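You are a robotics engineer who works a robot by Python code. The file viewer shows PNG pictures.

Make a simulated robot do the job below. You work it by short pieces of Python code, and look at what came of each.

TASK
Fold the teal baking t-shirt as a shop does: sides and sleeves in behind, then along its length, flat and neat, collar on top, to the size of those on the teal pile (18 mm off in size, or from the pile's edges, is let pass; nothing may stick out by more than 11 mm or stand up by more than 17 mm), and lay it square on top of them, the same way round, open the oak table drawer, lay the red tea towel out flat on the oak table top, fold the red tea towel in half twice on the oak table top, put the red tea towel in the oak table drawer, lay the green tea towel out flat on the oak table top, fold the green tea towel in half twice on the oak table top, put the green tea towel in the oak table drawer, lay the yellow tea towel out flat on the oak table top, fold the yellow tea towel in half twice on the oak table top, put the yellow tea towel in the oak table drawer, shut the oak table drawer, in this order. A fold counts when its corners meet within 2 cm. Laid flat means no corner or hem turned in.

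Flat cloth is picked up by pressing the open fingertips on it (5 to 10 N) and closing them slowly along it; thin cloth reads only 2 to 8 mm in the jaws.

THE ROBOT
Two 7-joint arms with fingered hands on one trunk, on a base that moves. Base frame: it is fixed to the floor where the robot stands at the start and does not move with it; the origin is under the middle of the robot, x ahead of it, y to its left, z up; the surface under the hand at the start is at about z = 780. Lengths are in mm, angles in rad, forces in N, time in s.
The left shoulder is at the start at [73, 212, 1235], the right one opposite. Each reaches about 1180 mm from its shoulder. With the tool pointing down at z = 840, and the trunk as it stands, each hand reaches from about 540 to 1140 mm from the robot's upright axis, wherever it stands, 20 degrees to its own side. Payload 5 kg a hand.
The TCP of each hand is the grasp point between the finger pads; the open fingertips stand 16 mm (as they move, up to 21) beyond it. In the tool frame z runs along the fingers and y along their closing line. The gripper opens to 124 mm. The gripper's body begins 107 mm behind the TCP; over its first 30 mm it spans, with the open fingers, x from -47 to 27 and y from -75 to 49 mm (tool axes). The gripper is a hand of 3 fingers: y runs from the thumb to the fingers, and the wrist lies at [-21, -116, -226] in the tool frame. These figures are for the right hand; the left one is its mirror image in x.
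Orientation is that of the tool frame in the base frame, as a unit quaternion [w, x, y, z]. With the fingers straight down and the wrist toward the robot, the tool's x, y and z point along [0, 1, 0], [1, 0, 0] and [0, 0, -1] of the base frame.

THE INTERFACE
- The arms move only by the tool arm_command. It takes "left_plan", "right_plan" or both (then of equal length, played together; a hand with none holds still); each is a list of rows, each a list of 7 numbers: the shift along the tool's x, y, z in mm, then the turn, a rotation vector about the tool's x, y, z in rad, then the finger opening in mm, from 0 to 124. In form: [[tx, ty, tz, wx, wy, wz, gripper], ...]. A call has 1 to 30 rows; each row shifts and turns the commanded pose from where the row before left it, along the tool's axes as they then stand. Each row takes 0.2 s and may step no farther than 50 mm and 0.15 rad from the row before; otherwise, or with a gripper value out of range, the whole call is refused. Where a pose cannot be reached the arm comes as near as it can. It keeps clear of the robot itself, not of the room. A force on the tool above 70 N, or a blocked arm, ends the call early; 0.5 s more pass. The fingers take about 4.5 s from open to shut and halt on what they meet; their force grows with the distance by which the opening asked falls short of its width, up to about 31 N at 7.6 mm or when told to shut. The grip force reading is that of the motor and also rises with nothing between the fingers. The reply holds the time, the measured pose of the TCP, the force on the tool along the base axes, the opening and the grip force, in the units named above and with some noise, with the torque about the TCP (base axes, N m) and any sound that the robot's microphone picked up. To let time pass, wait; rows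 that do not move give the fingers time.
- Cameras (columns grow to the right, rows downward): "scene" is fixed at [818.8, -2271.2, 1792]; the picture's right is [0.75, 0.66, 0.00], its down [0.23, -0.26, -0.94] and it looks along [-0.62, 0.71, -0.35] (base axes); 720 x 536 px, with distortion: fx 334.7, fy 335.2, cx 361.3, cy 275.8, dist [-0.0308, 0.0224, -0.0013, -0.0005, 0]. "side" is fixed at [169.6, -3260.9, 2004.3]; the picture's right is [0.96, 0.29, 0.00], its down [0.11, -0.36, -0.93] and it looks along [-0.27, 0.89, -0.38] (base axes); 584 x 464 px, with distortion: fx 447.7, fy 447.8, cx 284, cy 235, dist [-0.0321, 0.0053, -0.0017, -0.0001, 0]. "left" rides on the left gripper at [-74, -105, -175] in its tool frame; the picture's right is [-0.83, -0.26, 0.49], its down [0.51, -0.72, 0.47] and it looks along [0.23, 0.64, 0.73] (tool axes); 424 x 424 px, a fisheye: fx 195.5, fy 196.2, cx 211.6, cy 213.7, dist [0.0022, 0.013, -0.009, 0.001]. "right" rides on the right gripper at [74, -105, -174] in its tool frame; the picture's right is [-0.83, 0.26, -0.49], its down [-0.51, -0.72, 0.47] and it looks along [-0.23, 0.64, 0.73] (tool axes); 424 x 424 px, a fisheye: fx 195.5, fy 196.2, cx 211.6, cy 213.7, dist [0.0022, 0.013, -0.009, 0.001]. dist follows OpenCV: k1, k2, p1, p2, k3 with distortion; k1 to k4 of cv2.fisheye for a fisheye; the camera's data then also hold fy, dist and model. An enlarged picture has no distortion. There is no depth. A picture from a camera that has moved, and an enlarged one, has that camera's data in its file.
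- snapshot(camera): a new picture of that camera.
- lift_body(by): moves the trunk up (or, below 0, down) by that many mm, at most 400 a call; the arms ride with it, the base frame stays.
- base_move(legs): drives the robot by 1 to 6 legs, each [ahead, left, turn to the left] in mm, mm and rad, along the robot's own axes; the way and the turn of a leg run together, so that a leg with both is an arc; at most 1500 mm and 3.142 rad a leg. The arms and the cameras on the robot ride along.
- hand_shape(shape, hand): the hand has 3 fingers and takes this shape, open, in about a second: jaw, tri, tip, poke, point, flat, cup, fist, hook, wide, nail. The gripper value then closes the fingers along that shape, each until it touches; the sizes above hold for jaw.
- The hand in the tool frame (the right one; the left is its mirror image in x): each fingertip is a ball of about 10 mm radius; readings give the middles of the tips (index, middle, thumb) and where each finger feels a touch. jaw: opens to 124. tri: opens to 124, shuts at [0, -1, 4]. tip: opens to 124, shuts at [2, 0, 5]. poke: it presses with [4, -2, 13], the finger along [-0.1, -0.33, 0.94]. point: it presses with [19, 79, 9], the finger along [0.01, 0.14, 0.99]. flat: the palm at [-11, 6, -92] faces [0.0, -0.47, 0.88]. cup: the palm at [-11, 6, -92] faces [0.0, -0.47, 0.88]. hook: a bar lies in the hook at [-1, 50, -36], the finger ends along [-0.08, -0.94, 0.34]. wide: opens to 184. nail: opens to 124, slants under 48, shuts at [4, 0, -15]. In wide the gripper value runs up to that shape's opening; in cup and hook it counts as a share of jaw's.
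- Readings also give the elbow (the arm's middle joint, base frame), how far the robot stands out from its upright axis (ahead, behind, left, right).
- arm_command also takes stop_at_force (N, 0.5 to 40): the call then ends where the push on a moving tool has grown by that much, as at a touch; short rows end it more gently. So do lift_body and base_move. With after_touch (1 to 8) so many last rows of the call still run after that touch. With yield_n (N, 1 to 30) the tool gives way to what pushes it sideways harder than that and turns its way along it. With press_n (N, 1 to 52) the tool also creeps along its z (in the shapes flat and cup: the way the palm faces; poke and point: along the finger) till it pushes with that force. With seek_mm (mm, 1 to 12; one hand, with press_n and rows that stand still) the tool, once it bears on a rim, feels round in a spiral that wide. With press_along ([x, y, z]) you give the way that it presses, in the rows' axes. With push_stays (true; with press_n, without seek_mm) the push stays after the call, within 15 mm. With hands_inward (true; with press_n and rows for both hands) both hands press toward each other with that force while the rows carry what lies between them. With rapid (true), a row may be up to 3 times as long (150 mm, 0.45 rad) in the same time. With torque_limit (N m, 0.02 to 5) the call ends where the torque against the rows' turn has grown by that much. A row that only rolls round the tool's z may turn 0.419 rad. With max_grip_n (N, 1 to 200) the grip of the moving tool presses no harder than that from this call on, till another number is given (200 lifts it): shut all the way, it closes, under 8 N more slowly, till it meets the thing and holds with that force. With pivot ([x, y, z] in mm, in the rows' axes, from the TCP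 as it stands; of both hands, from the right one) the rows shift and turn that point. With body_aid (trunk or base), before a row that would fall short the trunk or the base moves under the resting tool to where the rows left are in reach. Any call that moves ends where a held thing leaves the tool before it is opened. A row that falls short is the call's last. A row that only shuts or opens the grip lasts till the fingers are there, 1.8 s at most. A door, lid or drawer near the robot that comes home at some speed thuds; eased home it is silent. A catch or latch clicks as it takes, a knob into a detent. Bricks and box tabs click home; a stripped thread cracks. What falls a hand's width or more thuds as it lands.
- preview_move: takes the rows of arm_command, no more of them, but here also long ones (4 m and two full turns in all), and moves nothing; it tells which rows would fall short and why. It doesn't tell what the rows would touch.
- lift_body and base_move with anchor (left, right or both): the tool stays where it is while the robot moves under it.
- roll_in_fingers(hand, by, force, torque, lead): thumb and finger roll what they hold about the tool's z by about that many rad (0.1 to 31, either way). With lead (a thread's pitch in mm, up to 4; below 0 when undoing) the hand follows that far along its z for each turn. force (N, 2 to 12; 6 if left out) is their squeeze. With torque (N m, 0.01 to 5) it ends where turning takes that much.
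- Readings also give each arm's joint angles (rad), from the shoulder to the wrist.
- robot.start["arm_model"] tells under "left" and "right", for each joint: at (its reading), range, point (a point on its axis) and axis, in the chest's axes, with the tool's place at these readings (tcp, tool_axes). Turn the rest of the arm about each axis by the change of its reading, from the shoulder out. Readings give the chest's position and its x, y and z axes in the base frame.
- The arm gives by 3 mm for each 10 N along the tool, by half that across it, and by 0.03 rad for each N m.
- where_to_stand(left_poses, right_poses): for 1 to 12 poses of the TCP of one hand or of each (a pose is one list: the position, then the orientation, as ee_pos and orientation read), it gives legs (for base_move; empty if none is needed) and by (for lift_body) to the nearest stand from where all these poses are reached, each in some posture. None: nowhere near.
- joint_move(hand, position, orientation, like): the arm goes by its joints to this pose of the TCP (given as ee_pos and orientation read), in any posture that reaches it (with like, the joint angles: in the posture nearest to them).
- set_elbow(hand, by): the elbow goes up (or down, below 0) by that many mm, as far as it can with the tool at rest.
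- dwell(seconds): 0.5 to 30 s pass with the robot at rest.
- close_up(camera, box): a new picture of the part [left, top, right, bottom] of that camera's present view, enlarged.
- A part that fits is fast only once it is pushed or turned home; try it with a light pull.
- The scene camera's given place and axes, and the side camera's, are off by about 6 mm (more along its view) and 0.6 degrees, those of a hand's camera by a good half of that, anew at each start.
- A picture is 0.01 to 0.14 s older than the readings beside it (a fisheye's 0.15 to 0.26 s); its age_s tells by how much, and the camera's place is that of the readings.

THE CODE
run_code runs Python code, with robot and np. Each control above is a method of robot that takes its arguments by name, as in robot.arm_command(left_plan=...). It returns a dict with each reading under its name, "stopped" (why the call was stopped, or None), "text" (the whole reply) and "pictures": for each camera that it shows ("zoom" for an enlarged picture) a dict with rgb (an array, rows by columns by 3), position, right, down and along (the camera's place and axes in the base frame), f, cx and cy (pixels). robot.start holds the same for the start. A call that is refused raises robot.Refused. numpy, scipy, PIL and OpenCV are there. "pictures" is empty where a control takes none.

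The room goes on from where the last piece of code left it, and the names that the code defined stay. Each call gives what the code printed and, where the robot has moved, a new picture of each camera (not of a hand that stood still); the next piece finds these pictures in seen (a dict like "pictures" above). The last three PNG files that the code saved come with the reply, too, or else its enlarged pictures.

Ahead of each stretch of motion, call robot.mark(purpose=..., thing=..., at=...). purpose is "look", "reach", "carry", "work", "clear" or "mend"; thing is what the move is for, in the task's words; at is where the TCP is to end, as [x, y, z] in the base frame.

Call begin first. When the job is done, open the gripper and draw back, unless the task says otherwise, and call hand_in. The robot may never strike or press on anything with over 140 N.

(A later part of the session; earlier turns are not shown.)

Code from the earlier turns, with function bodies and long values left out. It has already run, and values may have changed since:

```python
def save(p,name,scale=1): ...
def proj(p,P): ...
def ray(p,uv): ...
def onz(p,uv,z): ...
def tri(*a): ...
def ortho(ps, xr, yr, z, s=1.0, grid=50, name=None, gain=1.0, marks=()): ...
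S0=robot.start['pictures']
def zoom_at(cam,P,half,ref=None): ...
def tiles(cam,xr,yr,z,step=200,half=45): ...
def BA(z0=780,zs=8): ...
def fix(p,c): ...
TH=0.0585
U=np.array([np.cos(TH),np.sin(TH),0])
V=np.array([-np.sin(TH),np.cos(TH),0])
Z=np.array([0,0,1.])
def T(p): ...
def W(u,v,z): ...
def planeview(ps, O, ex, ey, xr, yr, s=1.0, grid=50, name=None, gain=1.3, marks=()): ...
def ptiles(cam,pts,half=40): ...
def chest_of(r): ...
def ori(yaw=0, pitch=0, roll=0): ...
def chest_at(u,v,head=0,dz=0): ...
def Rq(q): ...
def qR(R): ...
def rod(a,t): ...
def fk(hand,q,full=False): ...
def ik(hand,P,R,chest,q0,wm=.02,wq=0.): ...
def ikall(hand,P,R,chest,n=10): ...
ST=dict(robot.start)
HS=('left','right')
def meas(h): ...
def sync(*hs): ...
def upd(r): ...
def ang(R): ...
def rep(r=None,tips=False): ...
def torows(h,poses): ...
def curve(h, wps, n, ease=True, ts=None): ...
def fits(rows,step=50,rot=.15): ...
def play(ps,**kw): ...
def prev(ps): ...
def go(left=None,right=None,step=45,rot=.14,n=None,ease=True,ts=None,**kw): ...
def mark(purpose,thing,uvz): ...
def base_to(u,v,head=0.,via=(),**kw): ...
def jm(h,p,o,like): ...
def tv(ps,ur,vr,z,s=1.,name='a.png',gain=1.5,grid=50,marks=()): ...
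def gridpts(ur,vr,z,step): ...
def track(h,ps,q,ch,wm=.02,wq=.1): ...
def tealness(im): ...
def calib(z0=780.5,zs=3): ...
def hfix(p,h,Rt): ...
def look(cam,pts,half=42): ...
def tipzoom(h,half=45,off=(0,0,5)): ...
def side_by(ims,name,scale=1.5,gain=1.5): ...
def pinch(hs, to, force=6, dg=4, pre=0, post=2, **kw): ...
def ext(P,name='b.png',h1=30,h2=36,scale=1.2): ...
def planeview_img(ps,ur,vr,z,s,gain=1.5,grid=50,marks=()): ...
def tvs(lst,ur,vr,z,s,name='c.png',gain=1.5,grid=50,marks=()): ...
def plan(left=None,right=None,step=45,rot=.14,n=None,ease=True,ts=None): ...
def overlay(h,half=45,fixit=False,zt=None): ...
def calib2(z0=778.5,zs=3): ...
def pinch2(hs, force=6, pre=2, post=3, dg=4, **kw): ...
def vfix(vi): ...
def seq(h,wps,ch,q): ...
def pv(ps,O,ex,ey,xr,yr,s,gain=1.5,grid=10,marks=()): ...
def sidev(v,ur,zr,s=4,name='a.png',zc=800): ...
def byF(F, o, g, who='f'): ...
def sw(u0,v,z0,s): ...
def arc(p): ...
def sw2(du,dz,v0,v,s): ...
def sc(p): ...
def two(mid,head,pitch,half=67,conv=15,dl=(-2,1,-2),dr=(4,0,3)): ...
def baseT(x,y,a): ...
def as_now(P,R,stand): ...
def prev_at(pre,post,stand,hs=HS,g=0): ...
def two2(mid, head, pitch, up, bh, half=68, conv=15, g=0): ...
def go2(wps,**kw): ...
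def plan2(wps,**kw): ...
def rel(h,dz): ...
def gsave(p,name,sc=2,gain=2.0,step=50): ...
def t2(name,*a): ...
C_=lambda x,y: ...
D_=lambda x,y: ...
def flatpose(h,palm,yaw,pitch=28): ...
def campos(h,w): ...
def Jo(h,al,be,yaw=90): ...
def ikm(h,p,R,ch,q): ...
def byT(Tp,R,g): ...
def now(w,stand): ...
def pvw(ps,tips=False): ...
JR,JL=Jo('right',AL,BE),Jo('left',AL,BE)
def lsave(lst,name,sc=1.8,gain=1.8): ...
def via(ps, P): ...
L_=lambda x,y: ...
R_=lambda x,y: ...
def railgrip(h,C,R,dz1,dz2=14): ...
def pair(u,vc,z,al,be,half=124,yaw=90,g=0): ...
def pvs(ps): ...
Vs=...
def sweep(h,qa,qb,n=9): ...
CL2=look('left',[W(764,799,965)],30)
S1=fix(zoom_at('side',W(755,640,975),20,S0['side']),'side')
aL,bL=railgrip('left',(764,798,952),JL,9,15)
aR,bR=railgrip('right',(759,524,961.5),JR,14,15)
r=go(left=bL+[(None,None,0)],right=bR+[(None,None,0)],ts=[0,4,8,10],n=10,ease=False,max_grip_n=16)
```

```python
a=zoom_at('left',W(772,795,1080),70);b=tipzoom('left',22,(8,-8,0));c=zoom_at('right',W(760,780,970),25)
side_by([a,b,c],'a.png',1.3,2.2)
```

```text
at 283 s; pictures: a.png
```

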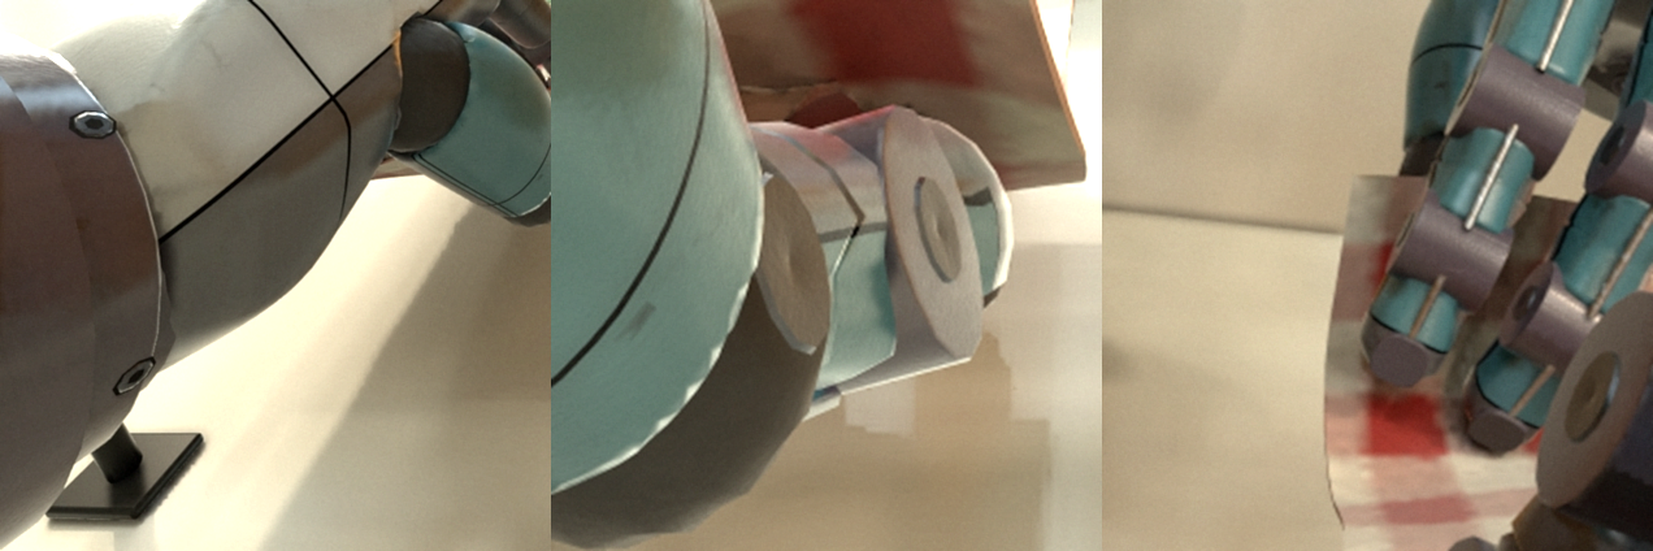

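```python
mark('mend','red tea towel',(728,782,972))
r=go(left=[byT((772,788,957),JL,28),byT((772,788,956),JL,28)],ts=[0,4,6],n=6,ease=False)
r=go(left=[byT((738,788,959),JL,24)],right=[byT((735,537,977),JR,0)],n=5);rep(r)
a=tipzoom('left',60,(0,-20,5))
side_by([a],'a.png',1.8,1.8)
```

```text
left [723.6 774.5 966.3] [-125.2   15.1   69.7] open 24.0 gf 0.1 F [0.6 0.1 0.2] q [ 1.58  0.59 -1.08  1.   -0.55  1.01  0.45] dcmd [-0.2  0.9  0.7]
right [727.4 542.2 980.3] [125.2  15.1 -69.8] open 0.0 gf 15.8 F [ 0.5 -0.1  0.2] q [ 1.8   0.64 -1.53  0.99 -0.1   0.96  0.26] dcmd [-0.   0.3 -0.2]
t: 285.5 | left joints allow a turn about the tool's z of: [2.967, -6.283] | right joints allow a turn about the tool's z of: [6.283, -2.967] | trunk travel left (down, up): [-430.0, 134.0] | robot x, y, heading: [-279.1, 648.7, 0.056] | stands out: [1000.0, 260.0, 540.0, 540.0] | chest position: [-226.9, 649.8, 1244.5] | stops so far: 1
at 286 s; pictures: scene, right, left, side, a.png
```

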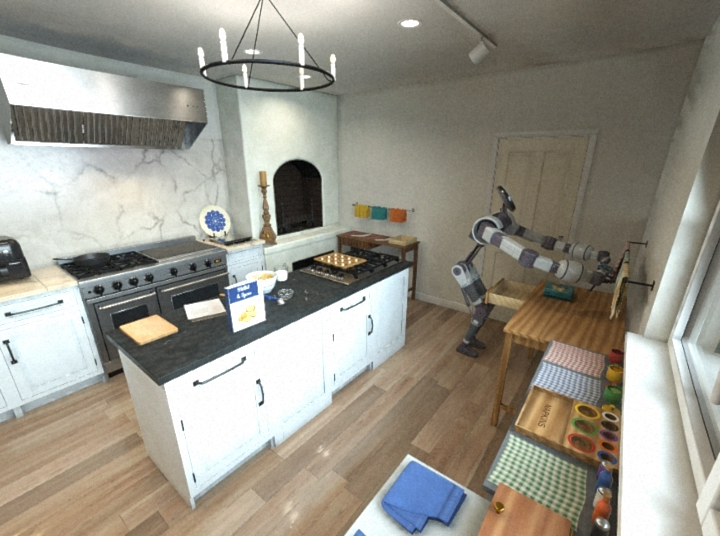

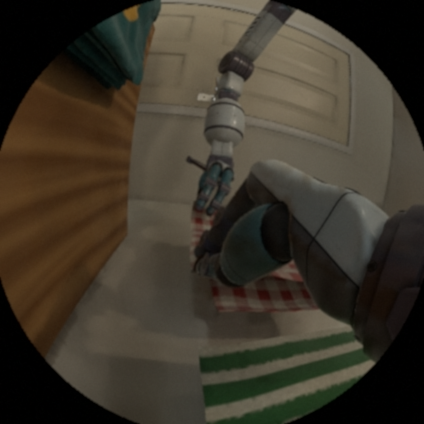

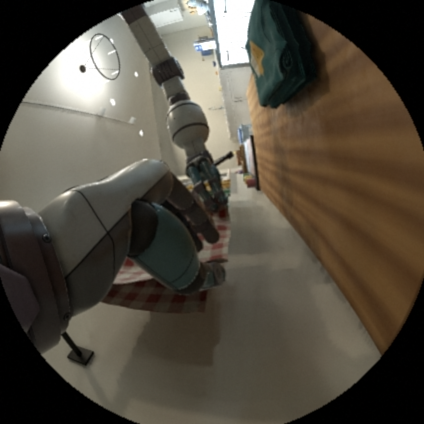

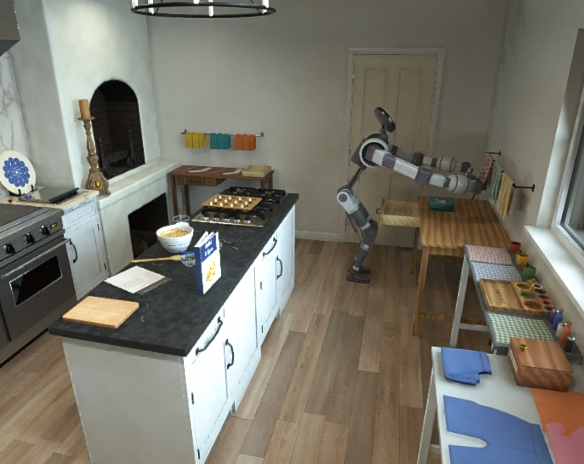

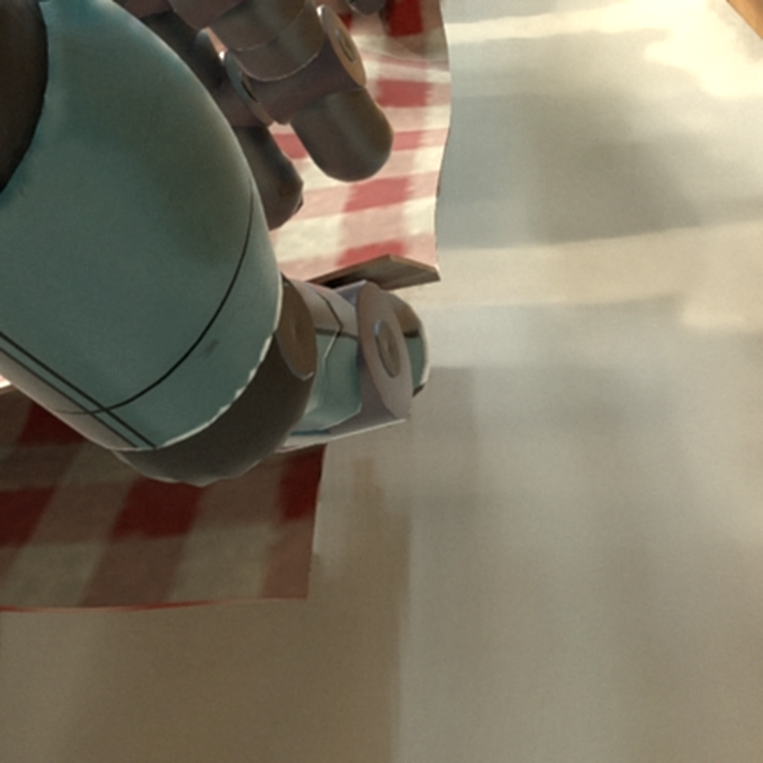

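```python
mark('reach','red tea towel',(728,782,972))
r=go(left=[byT((736,786,964),JL,12),byT((735,786,966),JL,0),(None,None,0)],ts=[0,2,4,7],n=7,ease=False,max_grip_n=16);rep(r,True)
side_by([tipzoom('left',45,(0,0,5)),zoom_at('right',W(732,780,970),25),zoom_at('left',W(730,542,980),25)],'a.png',1.3,2)
```

```text
left [727.  780.4 969.9] [-125.2   15.1   69.7] open 0.0 gf 16.0 F [ 0.3 -0.2  0.3] q [ 1.59  0.59 -1.08  0.98 -0.55  1.03  0.45] dcmd [-0.5 -0.6  0.4]
    tips [[-9.3, 6.4, 6.7], [16.1, 3.0, 5.9], [-0.7, -11.5, 5.0]] [[724.2, 771.3, 960.9], [736.4, 774.4, 983.3], [736.6, 786.4, 964.6]]
right [727.6 542.1 980.2] [125.2  15.1 -69.8] open 0.0 gf 15.8 F [ 0.6 -0.1  0.1] q [ 1.8   0.63 -1.53  0.99 -0.1   0.96  0.26] dcmd [ 0.2  0.1 -0.3]
    tips [[9.6, 2.9, 5.2], [-16.1, 2.2, 4.6], [-1.0, -11.4, 4.7]] [[725.7, 547.6, 970.5], [736.5, 546.6, 993.8], [737.8, 536.0, 976.6]]
t: 287.5 | left_mean force: [0.38, 0.02, 0.26] | right_mean force: [0.6, -0.13, 0.15] | left joints allow a turn about the tool's z of: [2.967, -6.283] | trunk travel left (down, up): [-430.0, 134.0] | robot x, y, heading: [-279.1, 648.7, 0.056] | stands out: [1000.0, 260.0, 540.0, 540.0] | chest position: [-226.8, 649.8, 1244.5] | stops so far: 1
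at 288 s; pictures: scene, left, side, a.png
```

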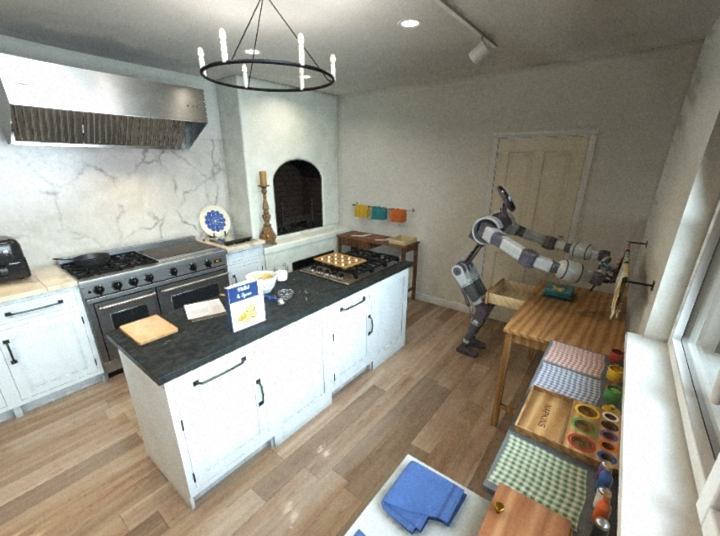

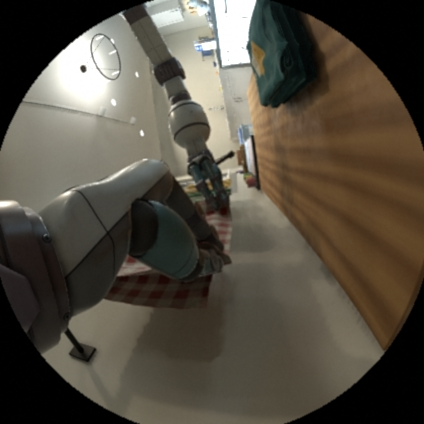

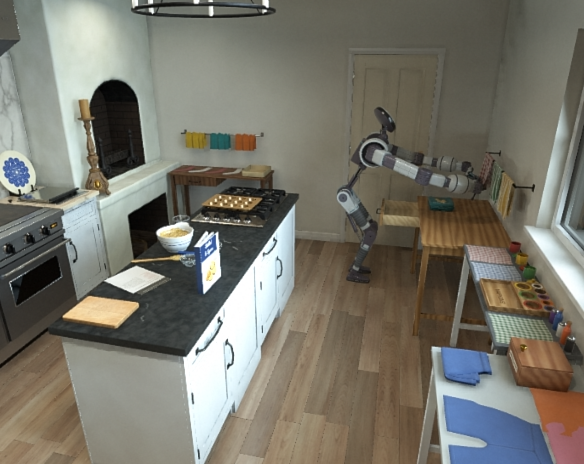

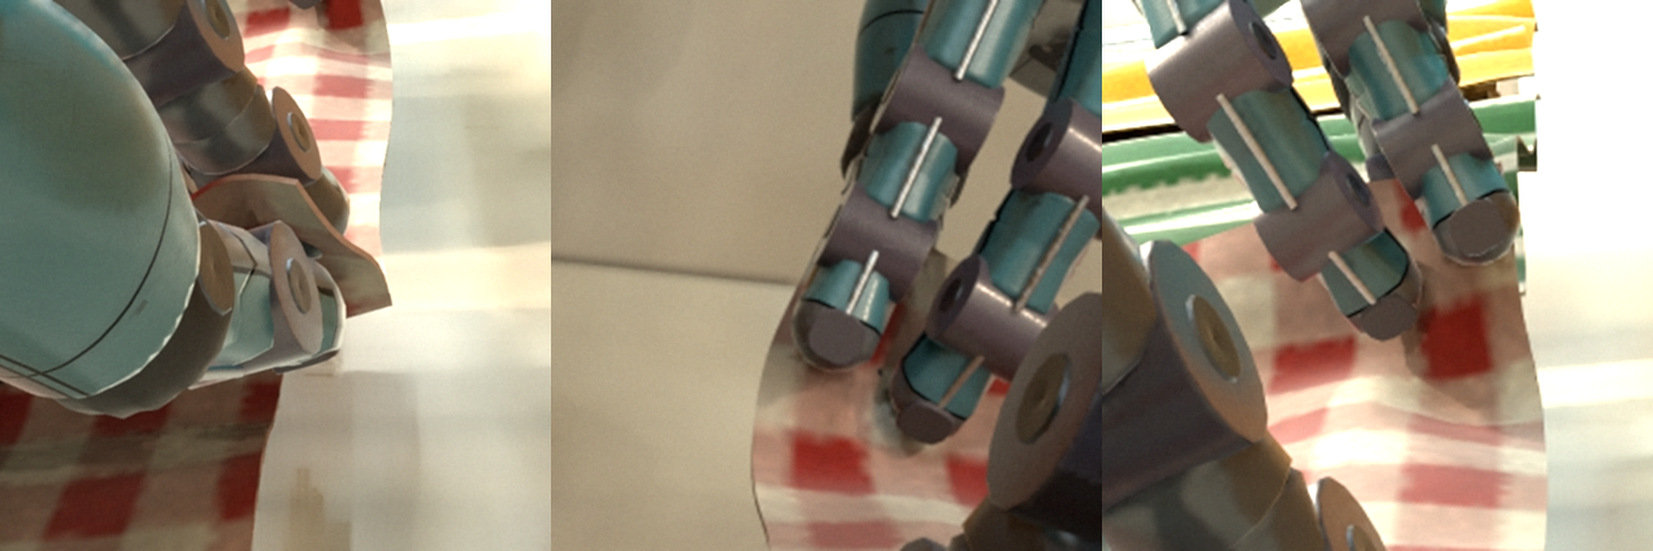

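```python
off=[pair(660,661,1010,38,45,121),pair(530,661,1170,42,15,122),pair(380,661,1440,50,0,122,yaw=85)]
ps=plan2(off,step=40);print(pvs(ps))
mark('carry','red tea towel',off[-1]['right'][0])
r=play(ps);r=upd(robot.dwell(seconds=0.5));rep(r)
for h in HS: print(h,T(ST[h+'_elbow']).round(0))
a=zoom_at('scene',W(480,660,1180),75); b=zoom_at('side',W(480,660,1180),65)
side_by([a['rgb'],b['rgb']],'a.png',1,1.3)
```

```text
19: every row is in reach
left [ 375.5  787.2 1434.8] [-85.6  50.1   0.4] open 0.0 gf 15.6 F [ 0.5 -1.4 -0.8] q [ 2.22  1.1  -1.23  1.81 -0.31  0.86  2.25] dcmd [-1.5  1.2 -0.2]
right [ 381.7  537.6 1443.5] [85.4 50.2 -0.3] open 0.0 gf 16.0 F [0.2 1.1 0.1] q [ 2.66  1.09 -1.78  1.79  0.02  0.83  1.98] dcmd [-0.3  0.6 -0.5]
t: 292.6 | left_mean force: [0.52, -1.45, -0.72] | right_mean force: [0.21, 1.16, 0.03] | trunk travel left (down, up): [-430.0, 134.0] | robot x, y, heading: [-279.2, 648.8, 0.056] | stands out: [690.0, 260.0, 710.0, 710.0] | chest position: [-226.8, 649.7, 1244.1] | stops so far: 1
left [  70. 1285. 1289.]
right [  38.   41. 1372.]
at 293 s; pictures: scene, right, left, side, a.png
```

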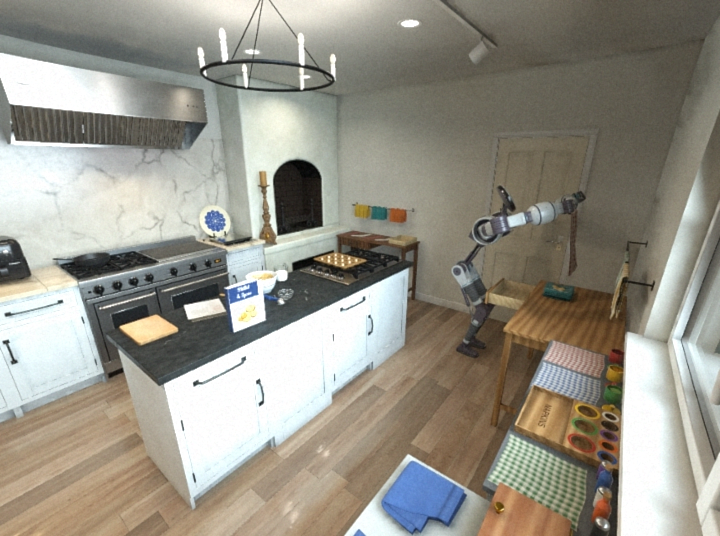

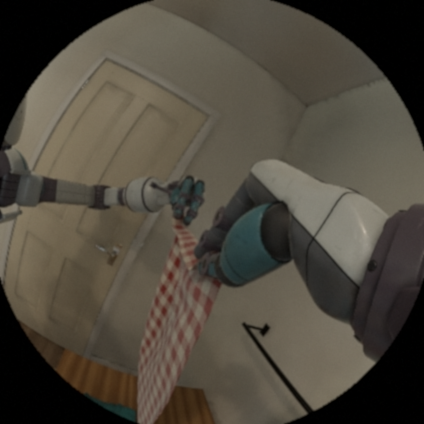

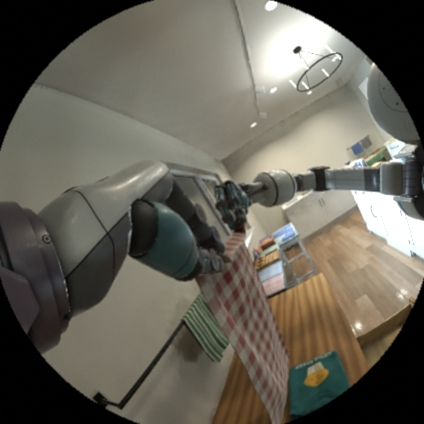

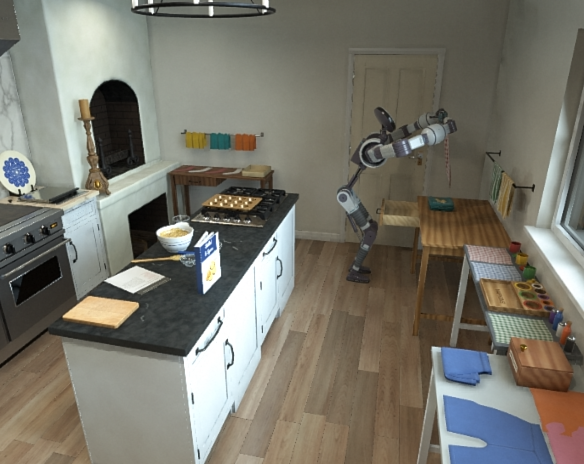

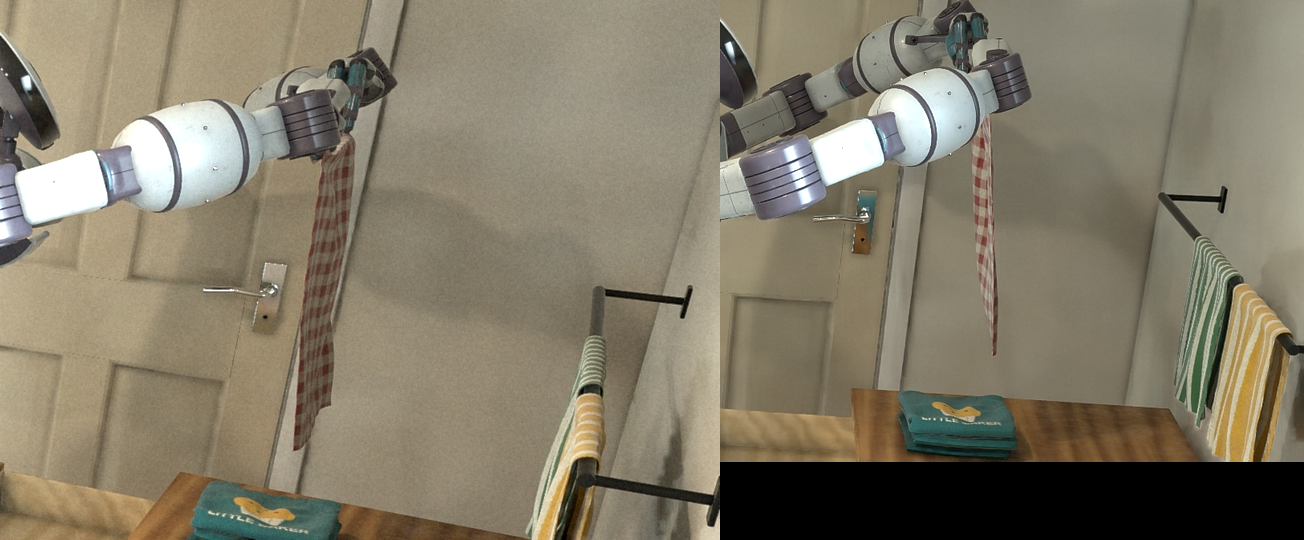

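```python
S1=fix(zoom_at('side',W(390,660,1190),90,S0['side']),'side');S2=fix(zoom_at('scene',W(390,660,1190),100,S0['scene']),'scene')
save(np.hstack([pv([S1],V*515,Z,-U,(880,1500),(-480,-300),1.6,1.5,20),pv([S2],V*515,Z,-U,(880,1500),(-480,-300),1.6,1.5,20),pv([S2],V*810,Z,-U,(880,1500),(-480,-300),1.6,1.5,20)]),'a.png')
stand=(-240,190,0)
def pn(w,stand): return {h:now(w[h],stand) for h in w}
lay=[pair(560,190,1380,48,0,121,yaw=78),pair(715,190,1285,45,0,121,yaw=70),pair(680,190,1235,45,0,121,yaw=72),pair(500,190,1040,42,0,121,yaw=80),pair(330,190,870,38,0,121,yaw=82),pair(265,190,803,35,0,121,yaw=82)]
print(pvs(plan2([pn(w,stand) for w in lay])))
```

```text
30: every row is in reach
at 297 s; pictures: scene, side, a.png
```

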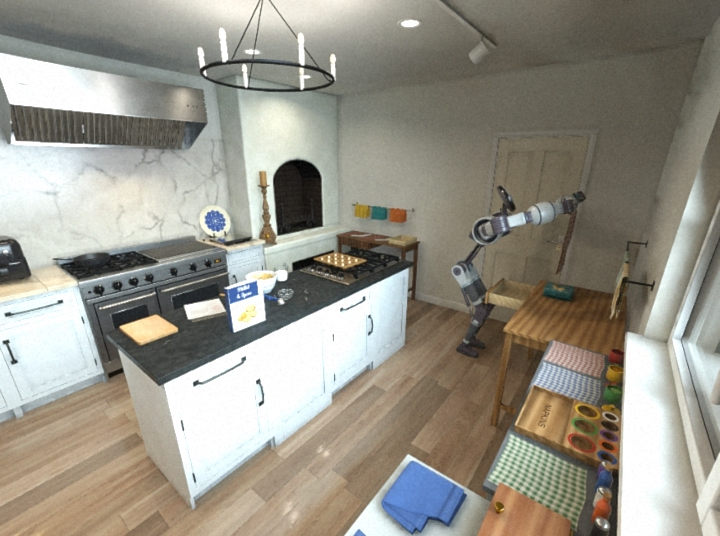

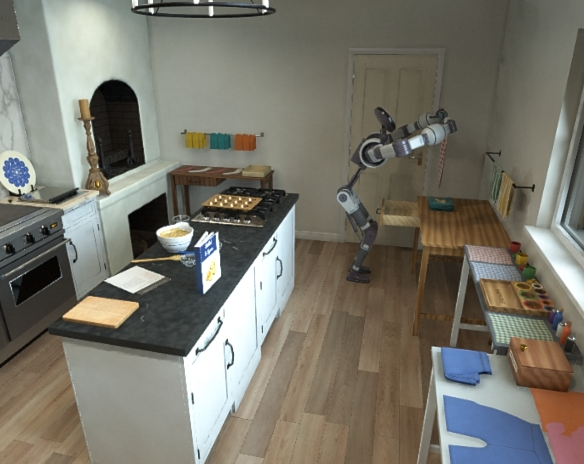

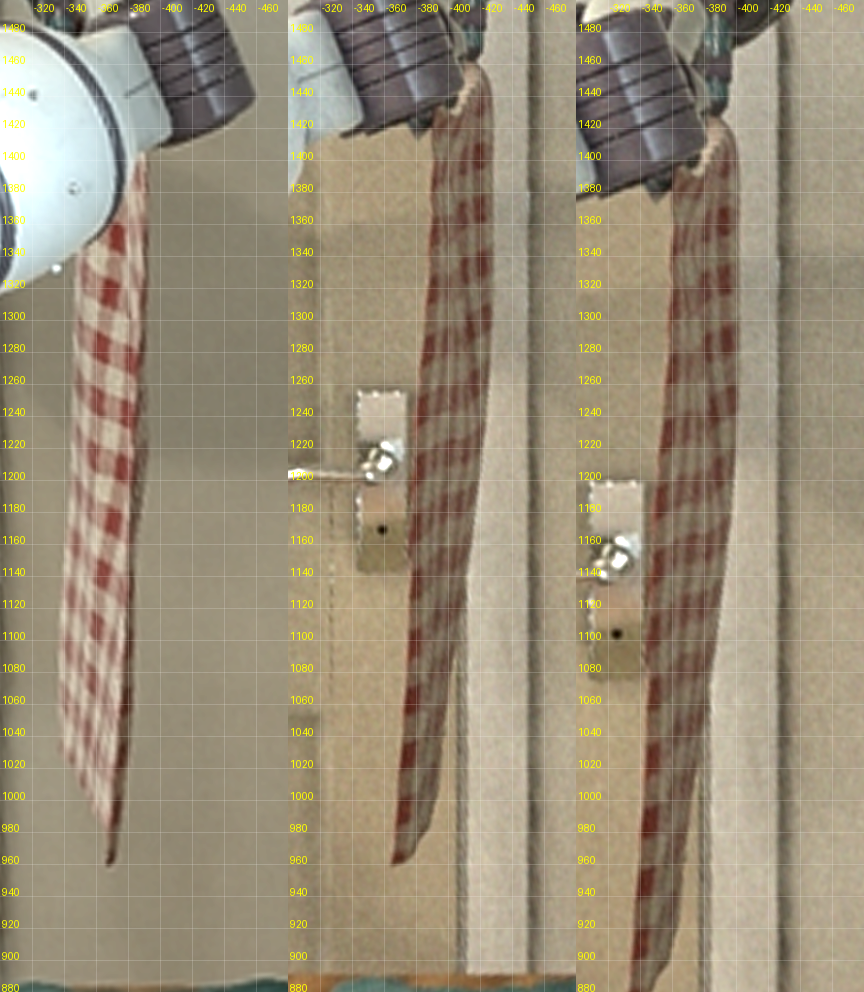

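```python
mark('carry','red tea towel',(268,190,805))
r=base_to(-245,190,0.);rep(r)
x,y,a=ST['robot x, y, heading'];print(T([x,y,0]),np.degrees(a-TH))
a=zoom_at('scene',W(480,190,1150),85); b=zoom_at('side',W(480,190,1150),75)
side_by([a['rgb'],b['rgb']],'a.png',1,1.3)
```

```text
left [ 371.7  315.  1434.9] [-85.2  50.    0.4] open 0.0 gf 16.6 F [ 0.4 -1.8 -0.2] q [ 2.22  1.1  -1.23  1.81 -0.31  0.86  2.25] dcmd [0. 0. 0.]
right [ 379.5   65.3 1443.5] [85.8 50.3 -0.4] open 0.0 gf 16.1 F [0.3 1.2 0.1] q [ 2.66  1.09 -1.78  1.78  0.02  0.83  1.98] dcmd [0. 0. 0.]
t: 301.7 | trunk travel left (down, up): [-429.0, 134.0] | robot x, y, heading: [-258.1, 172.4, 0.065] | stands out: [690.0, 260.0, 710.0, 710.0] | chest position: [-202.0, 174.4, 1244.0] | stops so far: 1
[-247.57883605  187.19532564    0.        ] 0.37242256683503505
at 302 s; pictures: scene, right, left, side, a.png
```

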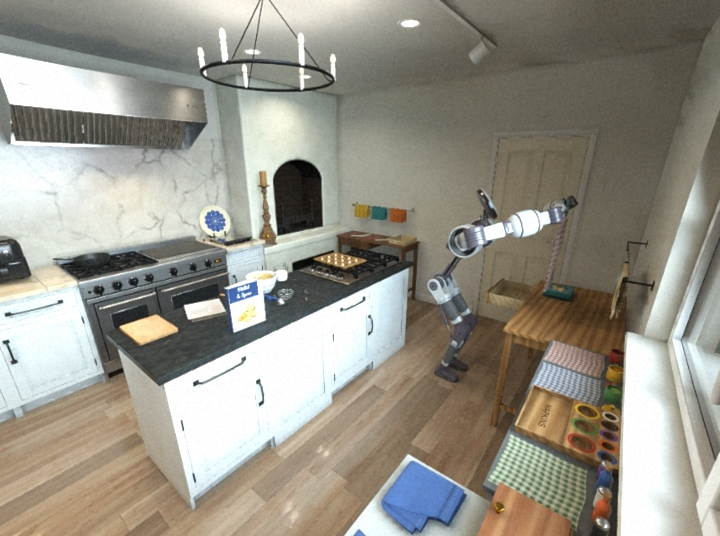

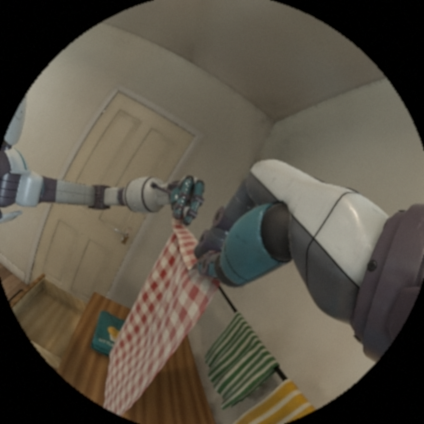

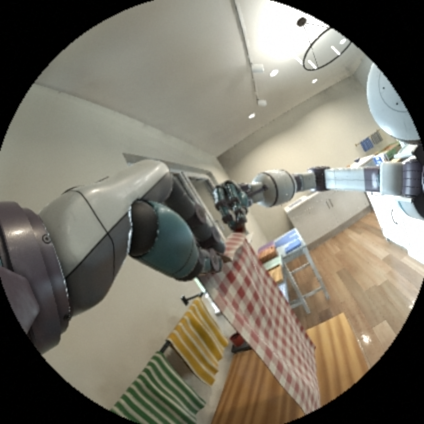

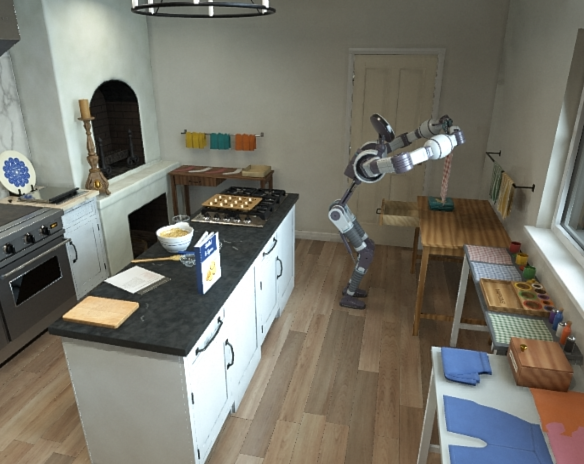

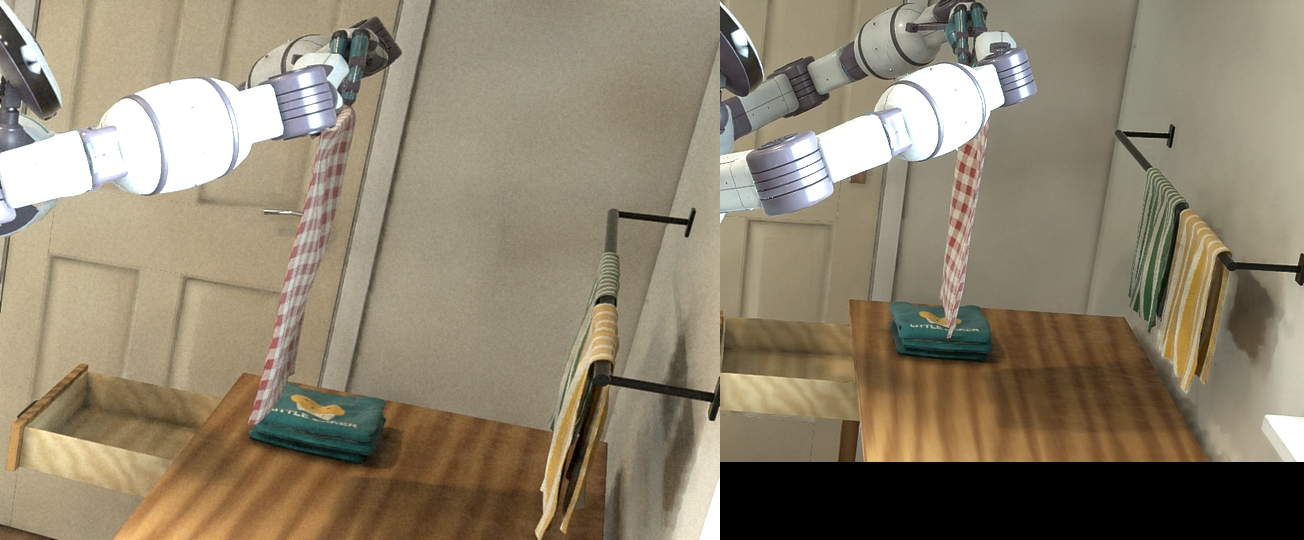

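```python
def layrows(u0,z0,vc,half,uap=725,uend=268,zend=805,yaw0=85,al0=50,zt=1262):
    vel=np.array([6,13,20,27,33,40,40,40,40,40,32,14.]);us=u0+np.cumsum(vel)*(uap-u0)/vel.sum()
    wz=np.array([2,5,8,11,13,15,17,19,21,23,24,24.]);zs=z0+np.cumsum(wz)*(zt-z0)/wz.sum()
    us=list(us)+[uap-8,uap-33,uap-66];zs=list(zs)+[zt-24,zt-52,zt-85]
    w=np.array([1]*10+[.9,.7,.45,.2]);s=np.cumsum(w)/w.sum()
    us+=list(us[-1]+s*(uend-us[-1]));zs+=list(zs[-1]+s*(zend-zs[-1]))
    n=len(us);yaws=np.interp(np.arange(n),[-1,11,14,n-1],[yaw0,70,72,84]);als=np.interp(np.arange(n),[-1,11,n-1],[al0,45,35])
    ps={'left':[],'right':[]}
    for u,z,yw,al in zip(us,zs,yaws,als):
        w=pair(u,vc,z,al,0,half,yaw=yw)
        for h in ps: ps[h].append((W(*w[h][0]),w[h][1],0))
    return ps
ps=layrows(376,1440,190,121.5);print(pvs(ps),[fits(torows(h,ps[h]),50,.15) for h in HS])
mark('work','red tea towel',(268,190,805))
r=play(ps);rep(r,True)
a=zoom_at('scene',W(500,160,830),70); b=zoom_at('side',W(500,160,800),55)
side_by([a['rgb'],b['rgb']],'a.png',1.2,1.3)
```

```text
29: every row is in reach [True, True]
left [266.  314.4 798.9] [-83.8  35.2  -0. ] open 0.0 gf 16.3 F [ 0.1 -2.8  0.1] q [ 1.29  1.19 -1.41  2.   -0.5   0.56  1.36] dcmd [ 1.  -0.1 -1.1]
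    tips [[-10.3, 3.7, 5.0], [16.1, 3.0, 5.9], [-0.7, -11.5, 5.0]] [[256.4, 307.4, 796.9], [282.7, 310.3, 795.8], [264.6, 320.8, 788.2]]
right [271.   65.9 807. ] [84.  34.7 -0. ] open 0.0 gf 16.0 F [0.8 2.1 0.4] q [ 1.72  1.18 -1.91  2.01 -0.14  0.49  1.08] dcmd [ 1.  -0.6 -2. ]
    tips [[10.0, 3.2, 5.1], [-16.0, 3.1, 6.4], [-1.1, -9.7, 4.2]] [[261.6, 72.4, 804.6], [287.6, 70.4, 803.5], [271.5, 60.2, 798.0]]
t: 309.1 | left joints allow a turn about the tool's z of: [4.363, -3.316] | right joints allow a turn about the tool's z of: [3.316, -4.189] | trunk travel left (down, up): [-429.0, 134.0] | robot x, y, heading: [-258.1, 172.5, 0.065] | stands out: [580.0, 260.0, 730.0, 730.0] | chest position: [-202.0, 175.1, 1244.1] | stops so far: 1
at 309 s; pictures: scene, right, left, side, a.png
```

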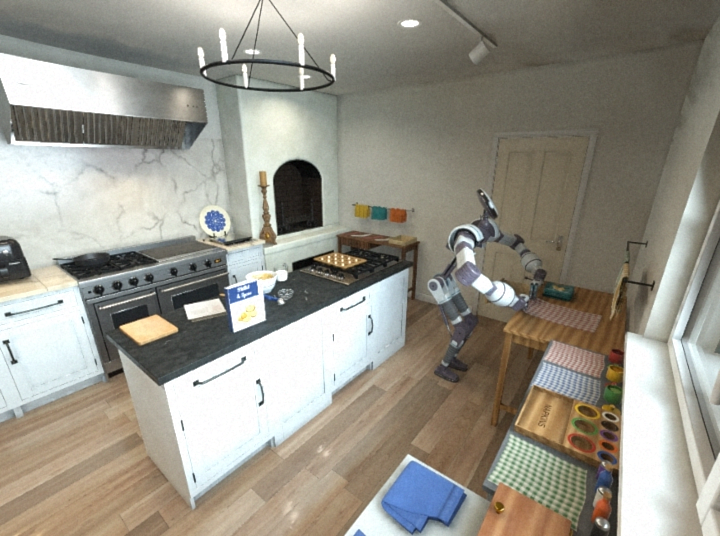

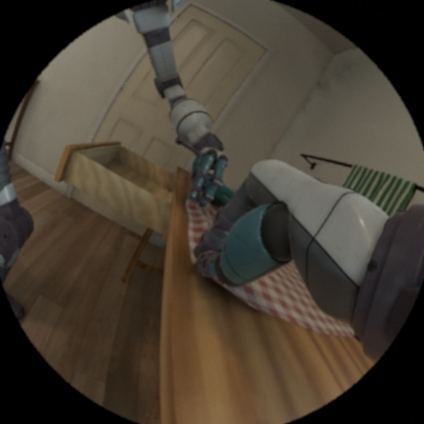

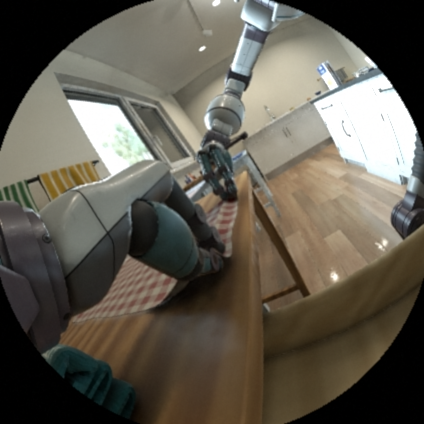

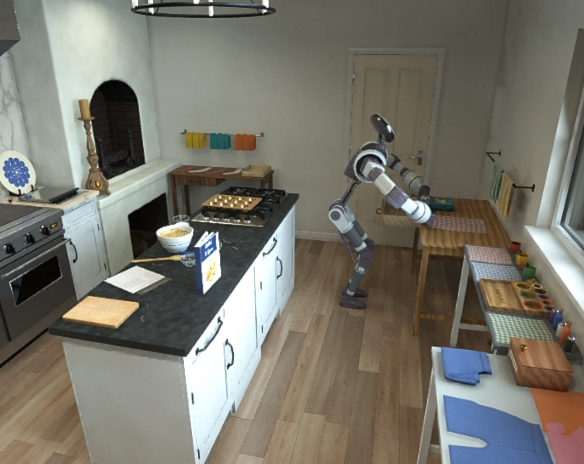

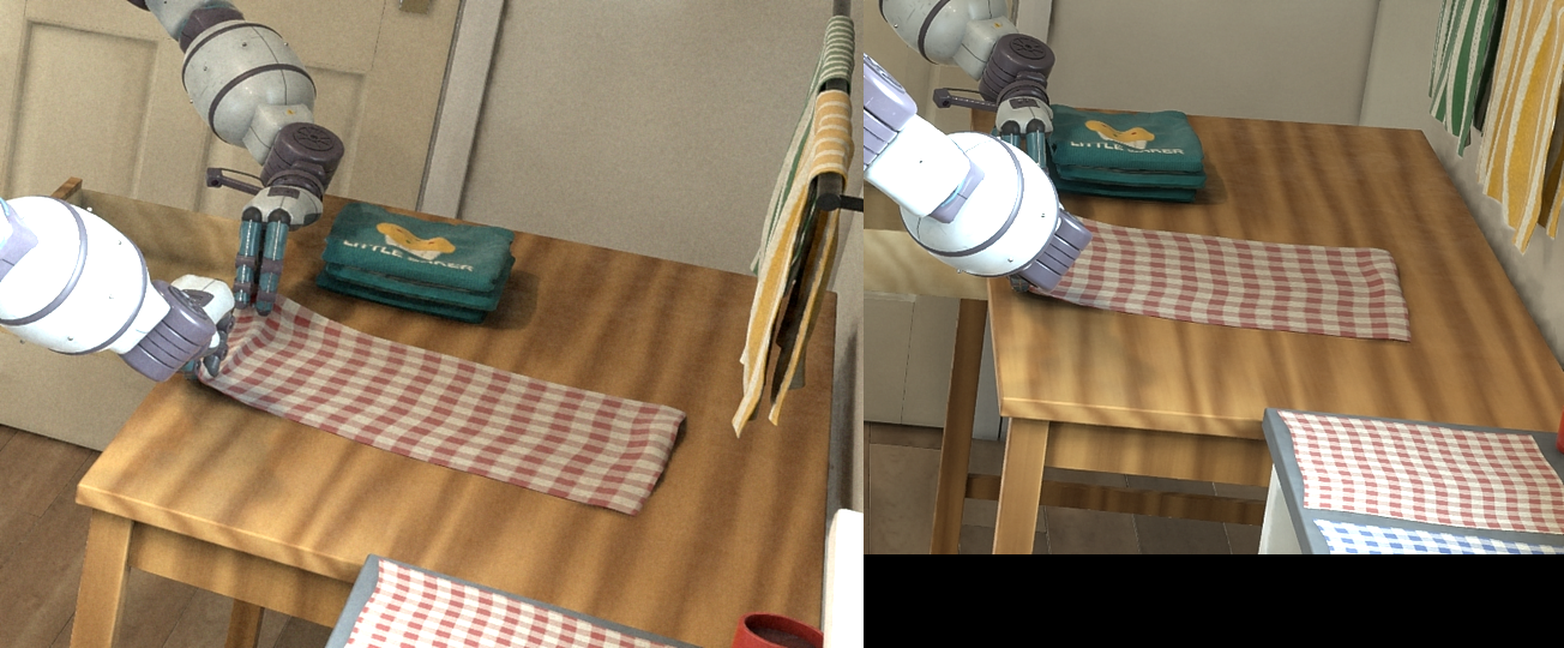

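```python
def fixed(pts,h1=26,h2=22):
    return [[fix(zoom_at(c,P+(np.array([25,-60,0]) if c=='scene' else 0),h,S0[c]),c) for P in pts] for c,h in(('scene',h1),('side',h2))]
F=fixed([W(700,190,785)],22,18)
side_by([F[0][0],F[1][0]],'a.png',1.3,1.3)
F=fixed([W(u,190,785) for u in(340,500,660)],30,24)
tvs(F,(220,800),(-20,400),780,1.6,'b.png',1.4,20)
```

```text
at 309 s; pictures: a.png, b.png
```

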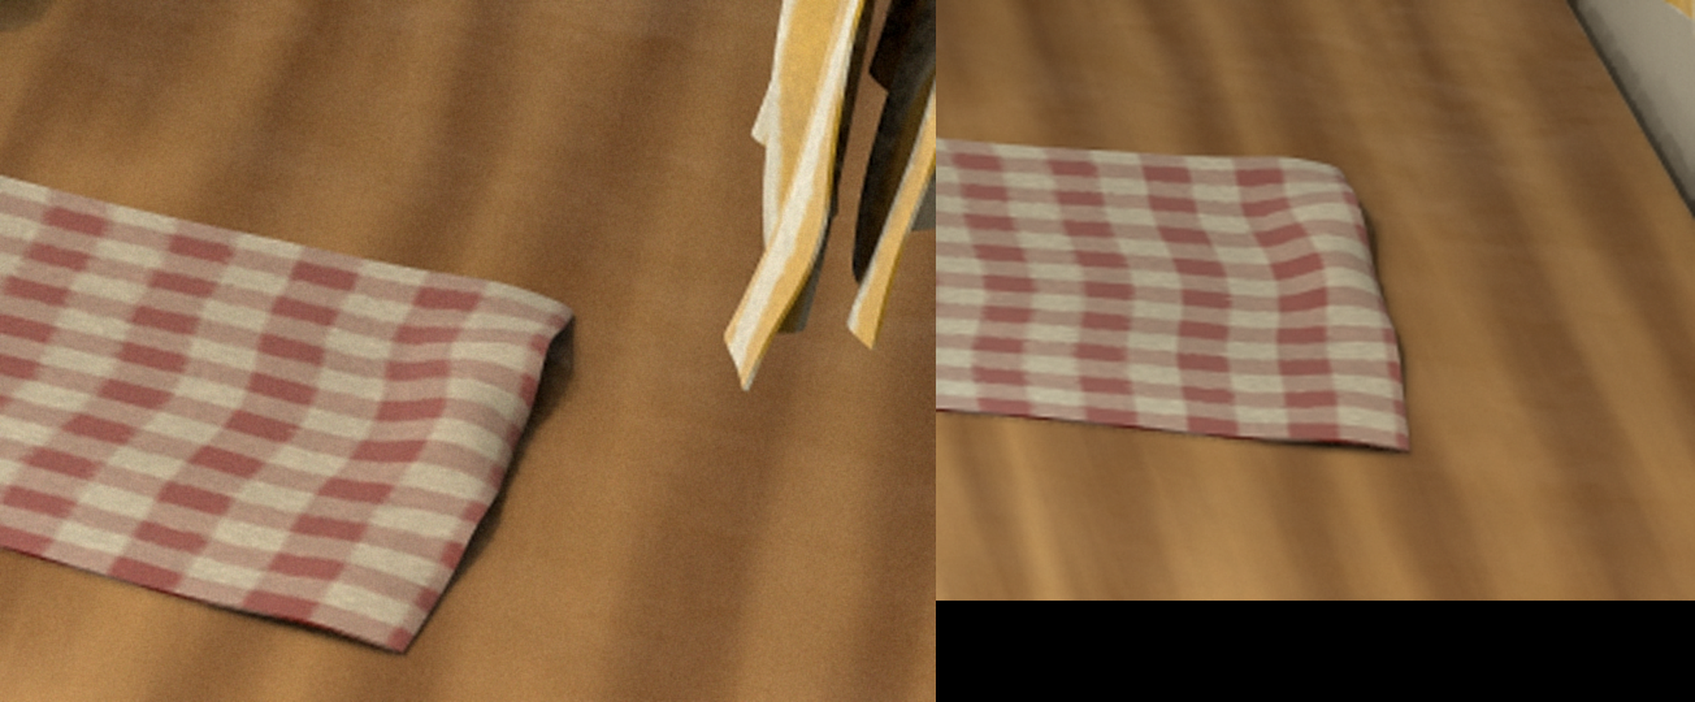

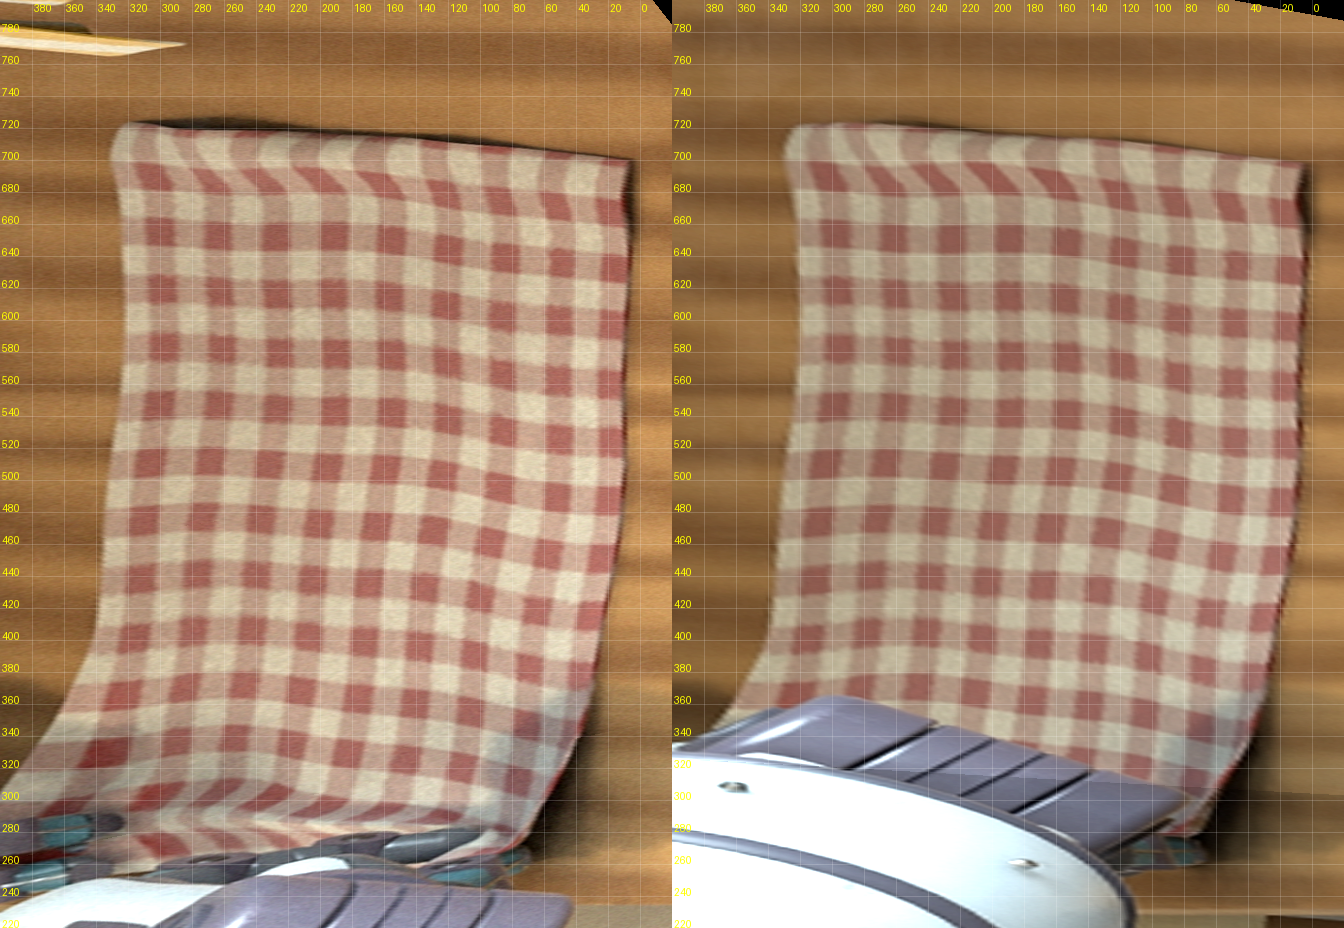

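```python
sync()
up=[pair(300,190,850,36,0,120.5,yaw=83),pair(480,190,1030,40,0,120.5,yaw=78),pair(660,190,1195,44,0,120.5,yaw=71),pair(718,190,1245,45,0,120.5,yaw=68),pair(730,190,1270,45,0,120.5,yaw=68)]
ps=plan2(up,n=24);print(pvs(ps))
mark('mend','red tea towel',(730,190,1270))
r=play(ps);rep(r)
F=fixed([W(730,190,860)],30,26)
side_by([F[0][0],F[1][0]],'a.png',1.3,1.3)
```

```text
24: every row is in reach
left [ 726.4  310.4 1266.1] [-68.3  44.9  -0.1] open 0.0 gf 15.9 F [ 0.5 -2.4 -0.5] q [ 2.07  0.61 -1.32  0.95 -0.49  0.94  1.96] dcmd [-0.6 -3.1  1.1]
right [ 730.9   67.1 1275.1] [68.1 45.1  0.2] open 0.0 gf 15.9 F [ 0.1  2.  -0.1] q [ 2.29  0.61 -1.8   0.93  0.    0.9   1.74] dcmd [-1.1 -0.4  1.1]
t: 314.4 | left joints allow a turn about the tool's z of: [0.524, -1.047] | right joints allow a turn about the tool's z of: [1.047, -0.524] | trunk travel left (down, up): [-429.0, 134.0] | robot x, y, heading: [-258.1, 172.5, 0.065] | stands out: [1010.0, 260.0, 540.0, 540.0] | chest position: [-202.4, 175.1, 1244.9] | stops so far: 1
at 314 s; pictures: scene, right, left, side, a.png
```

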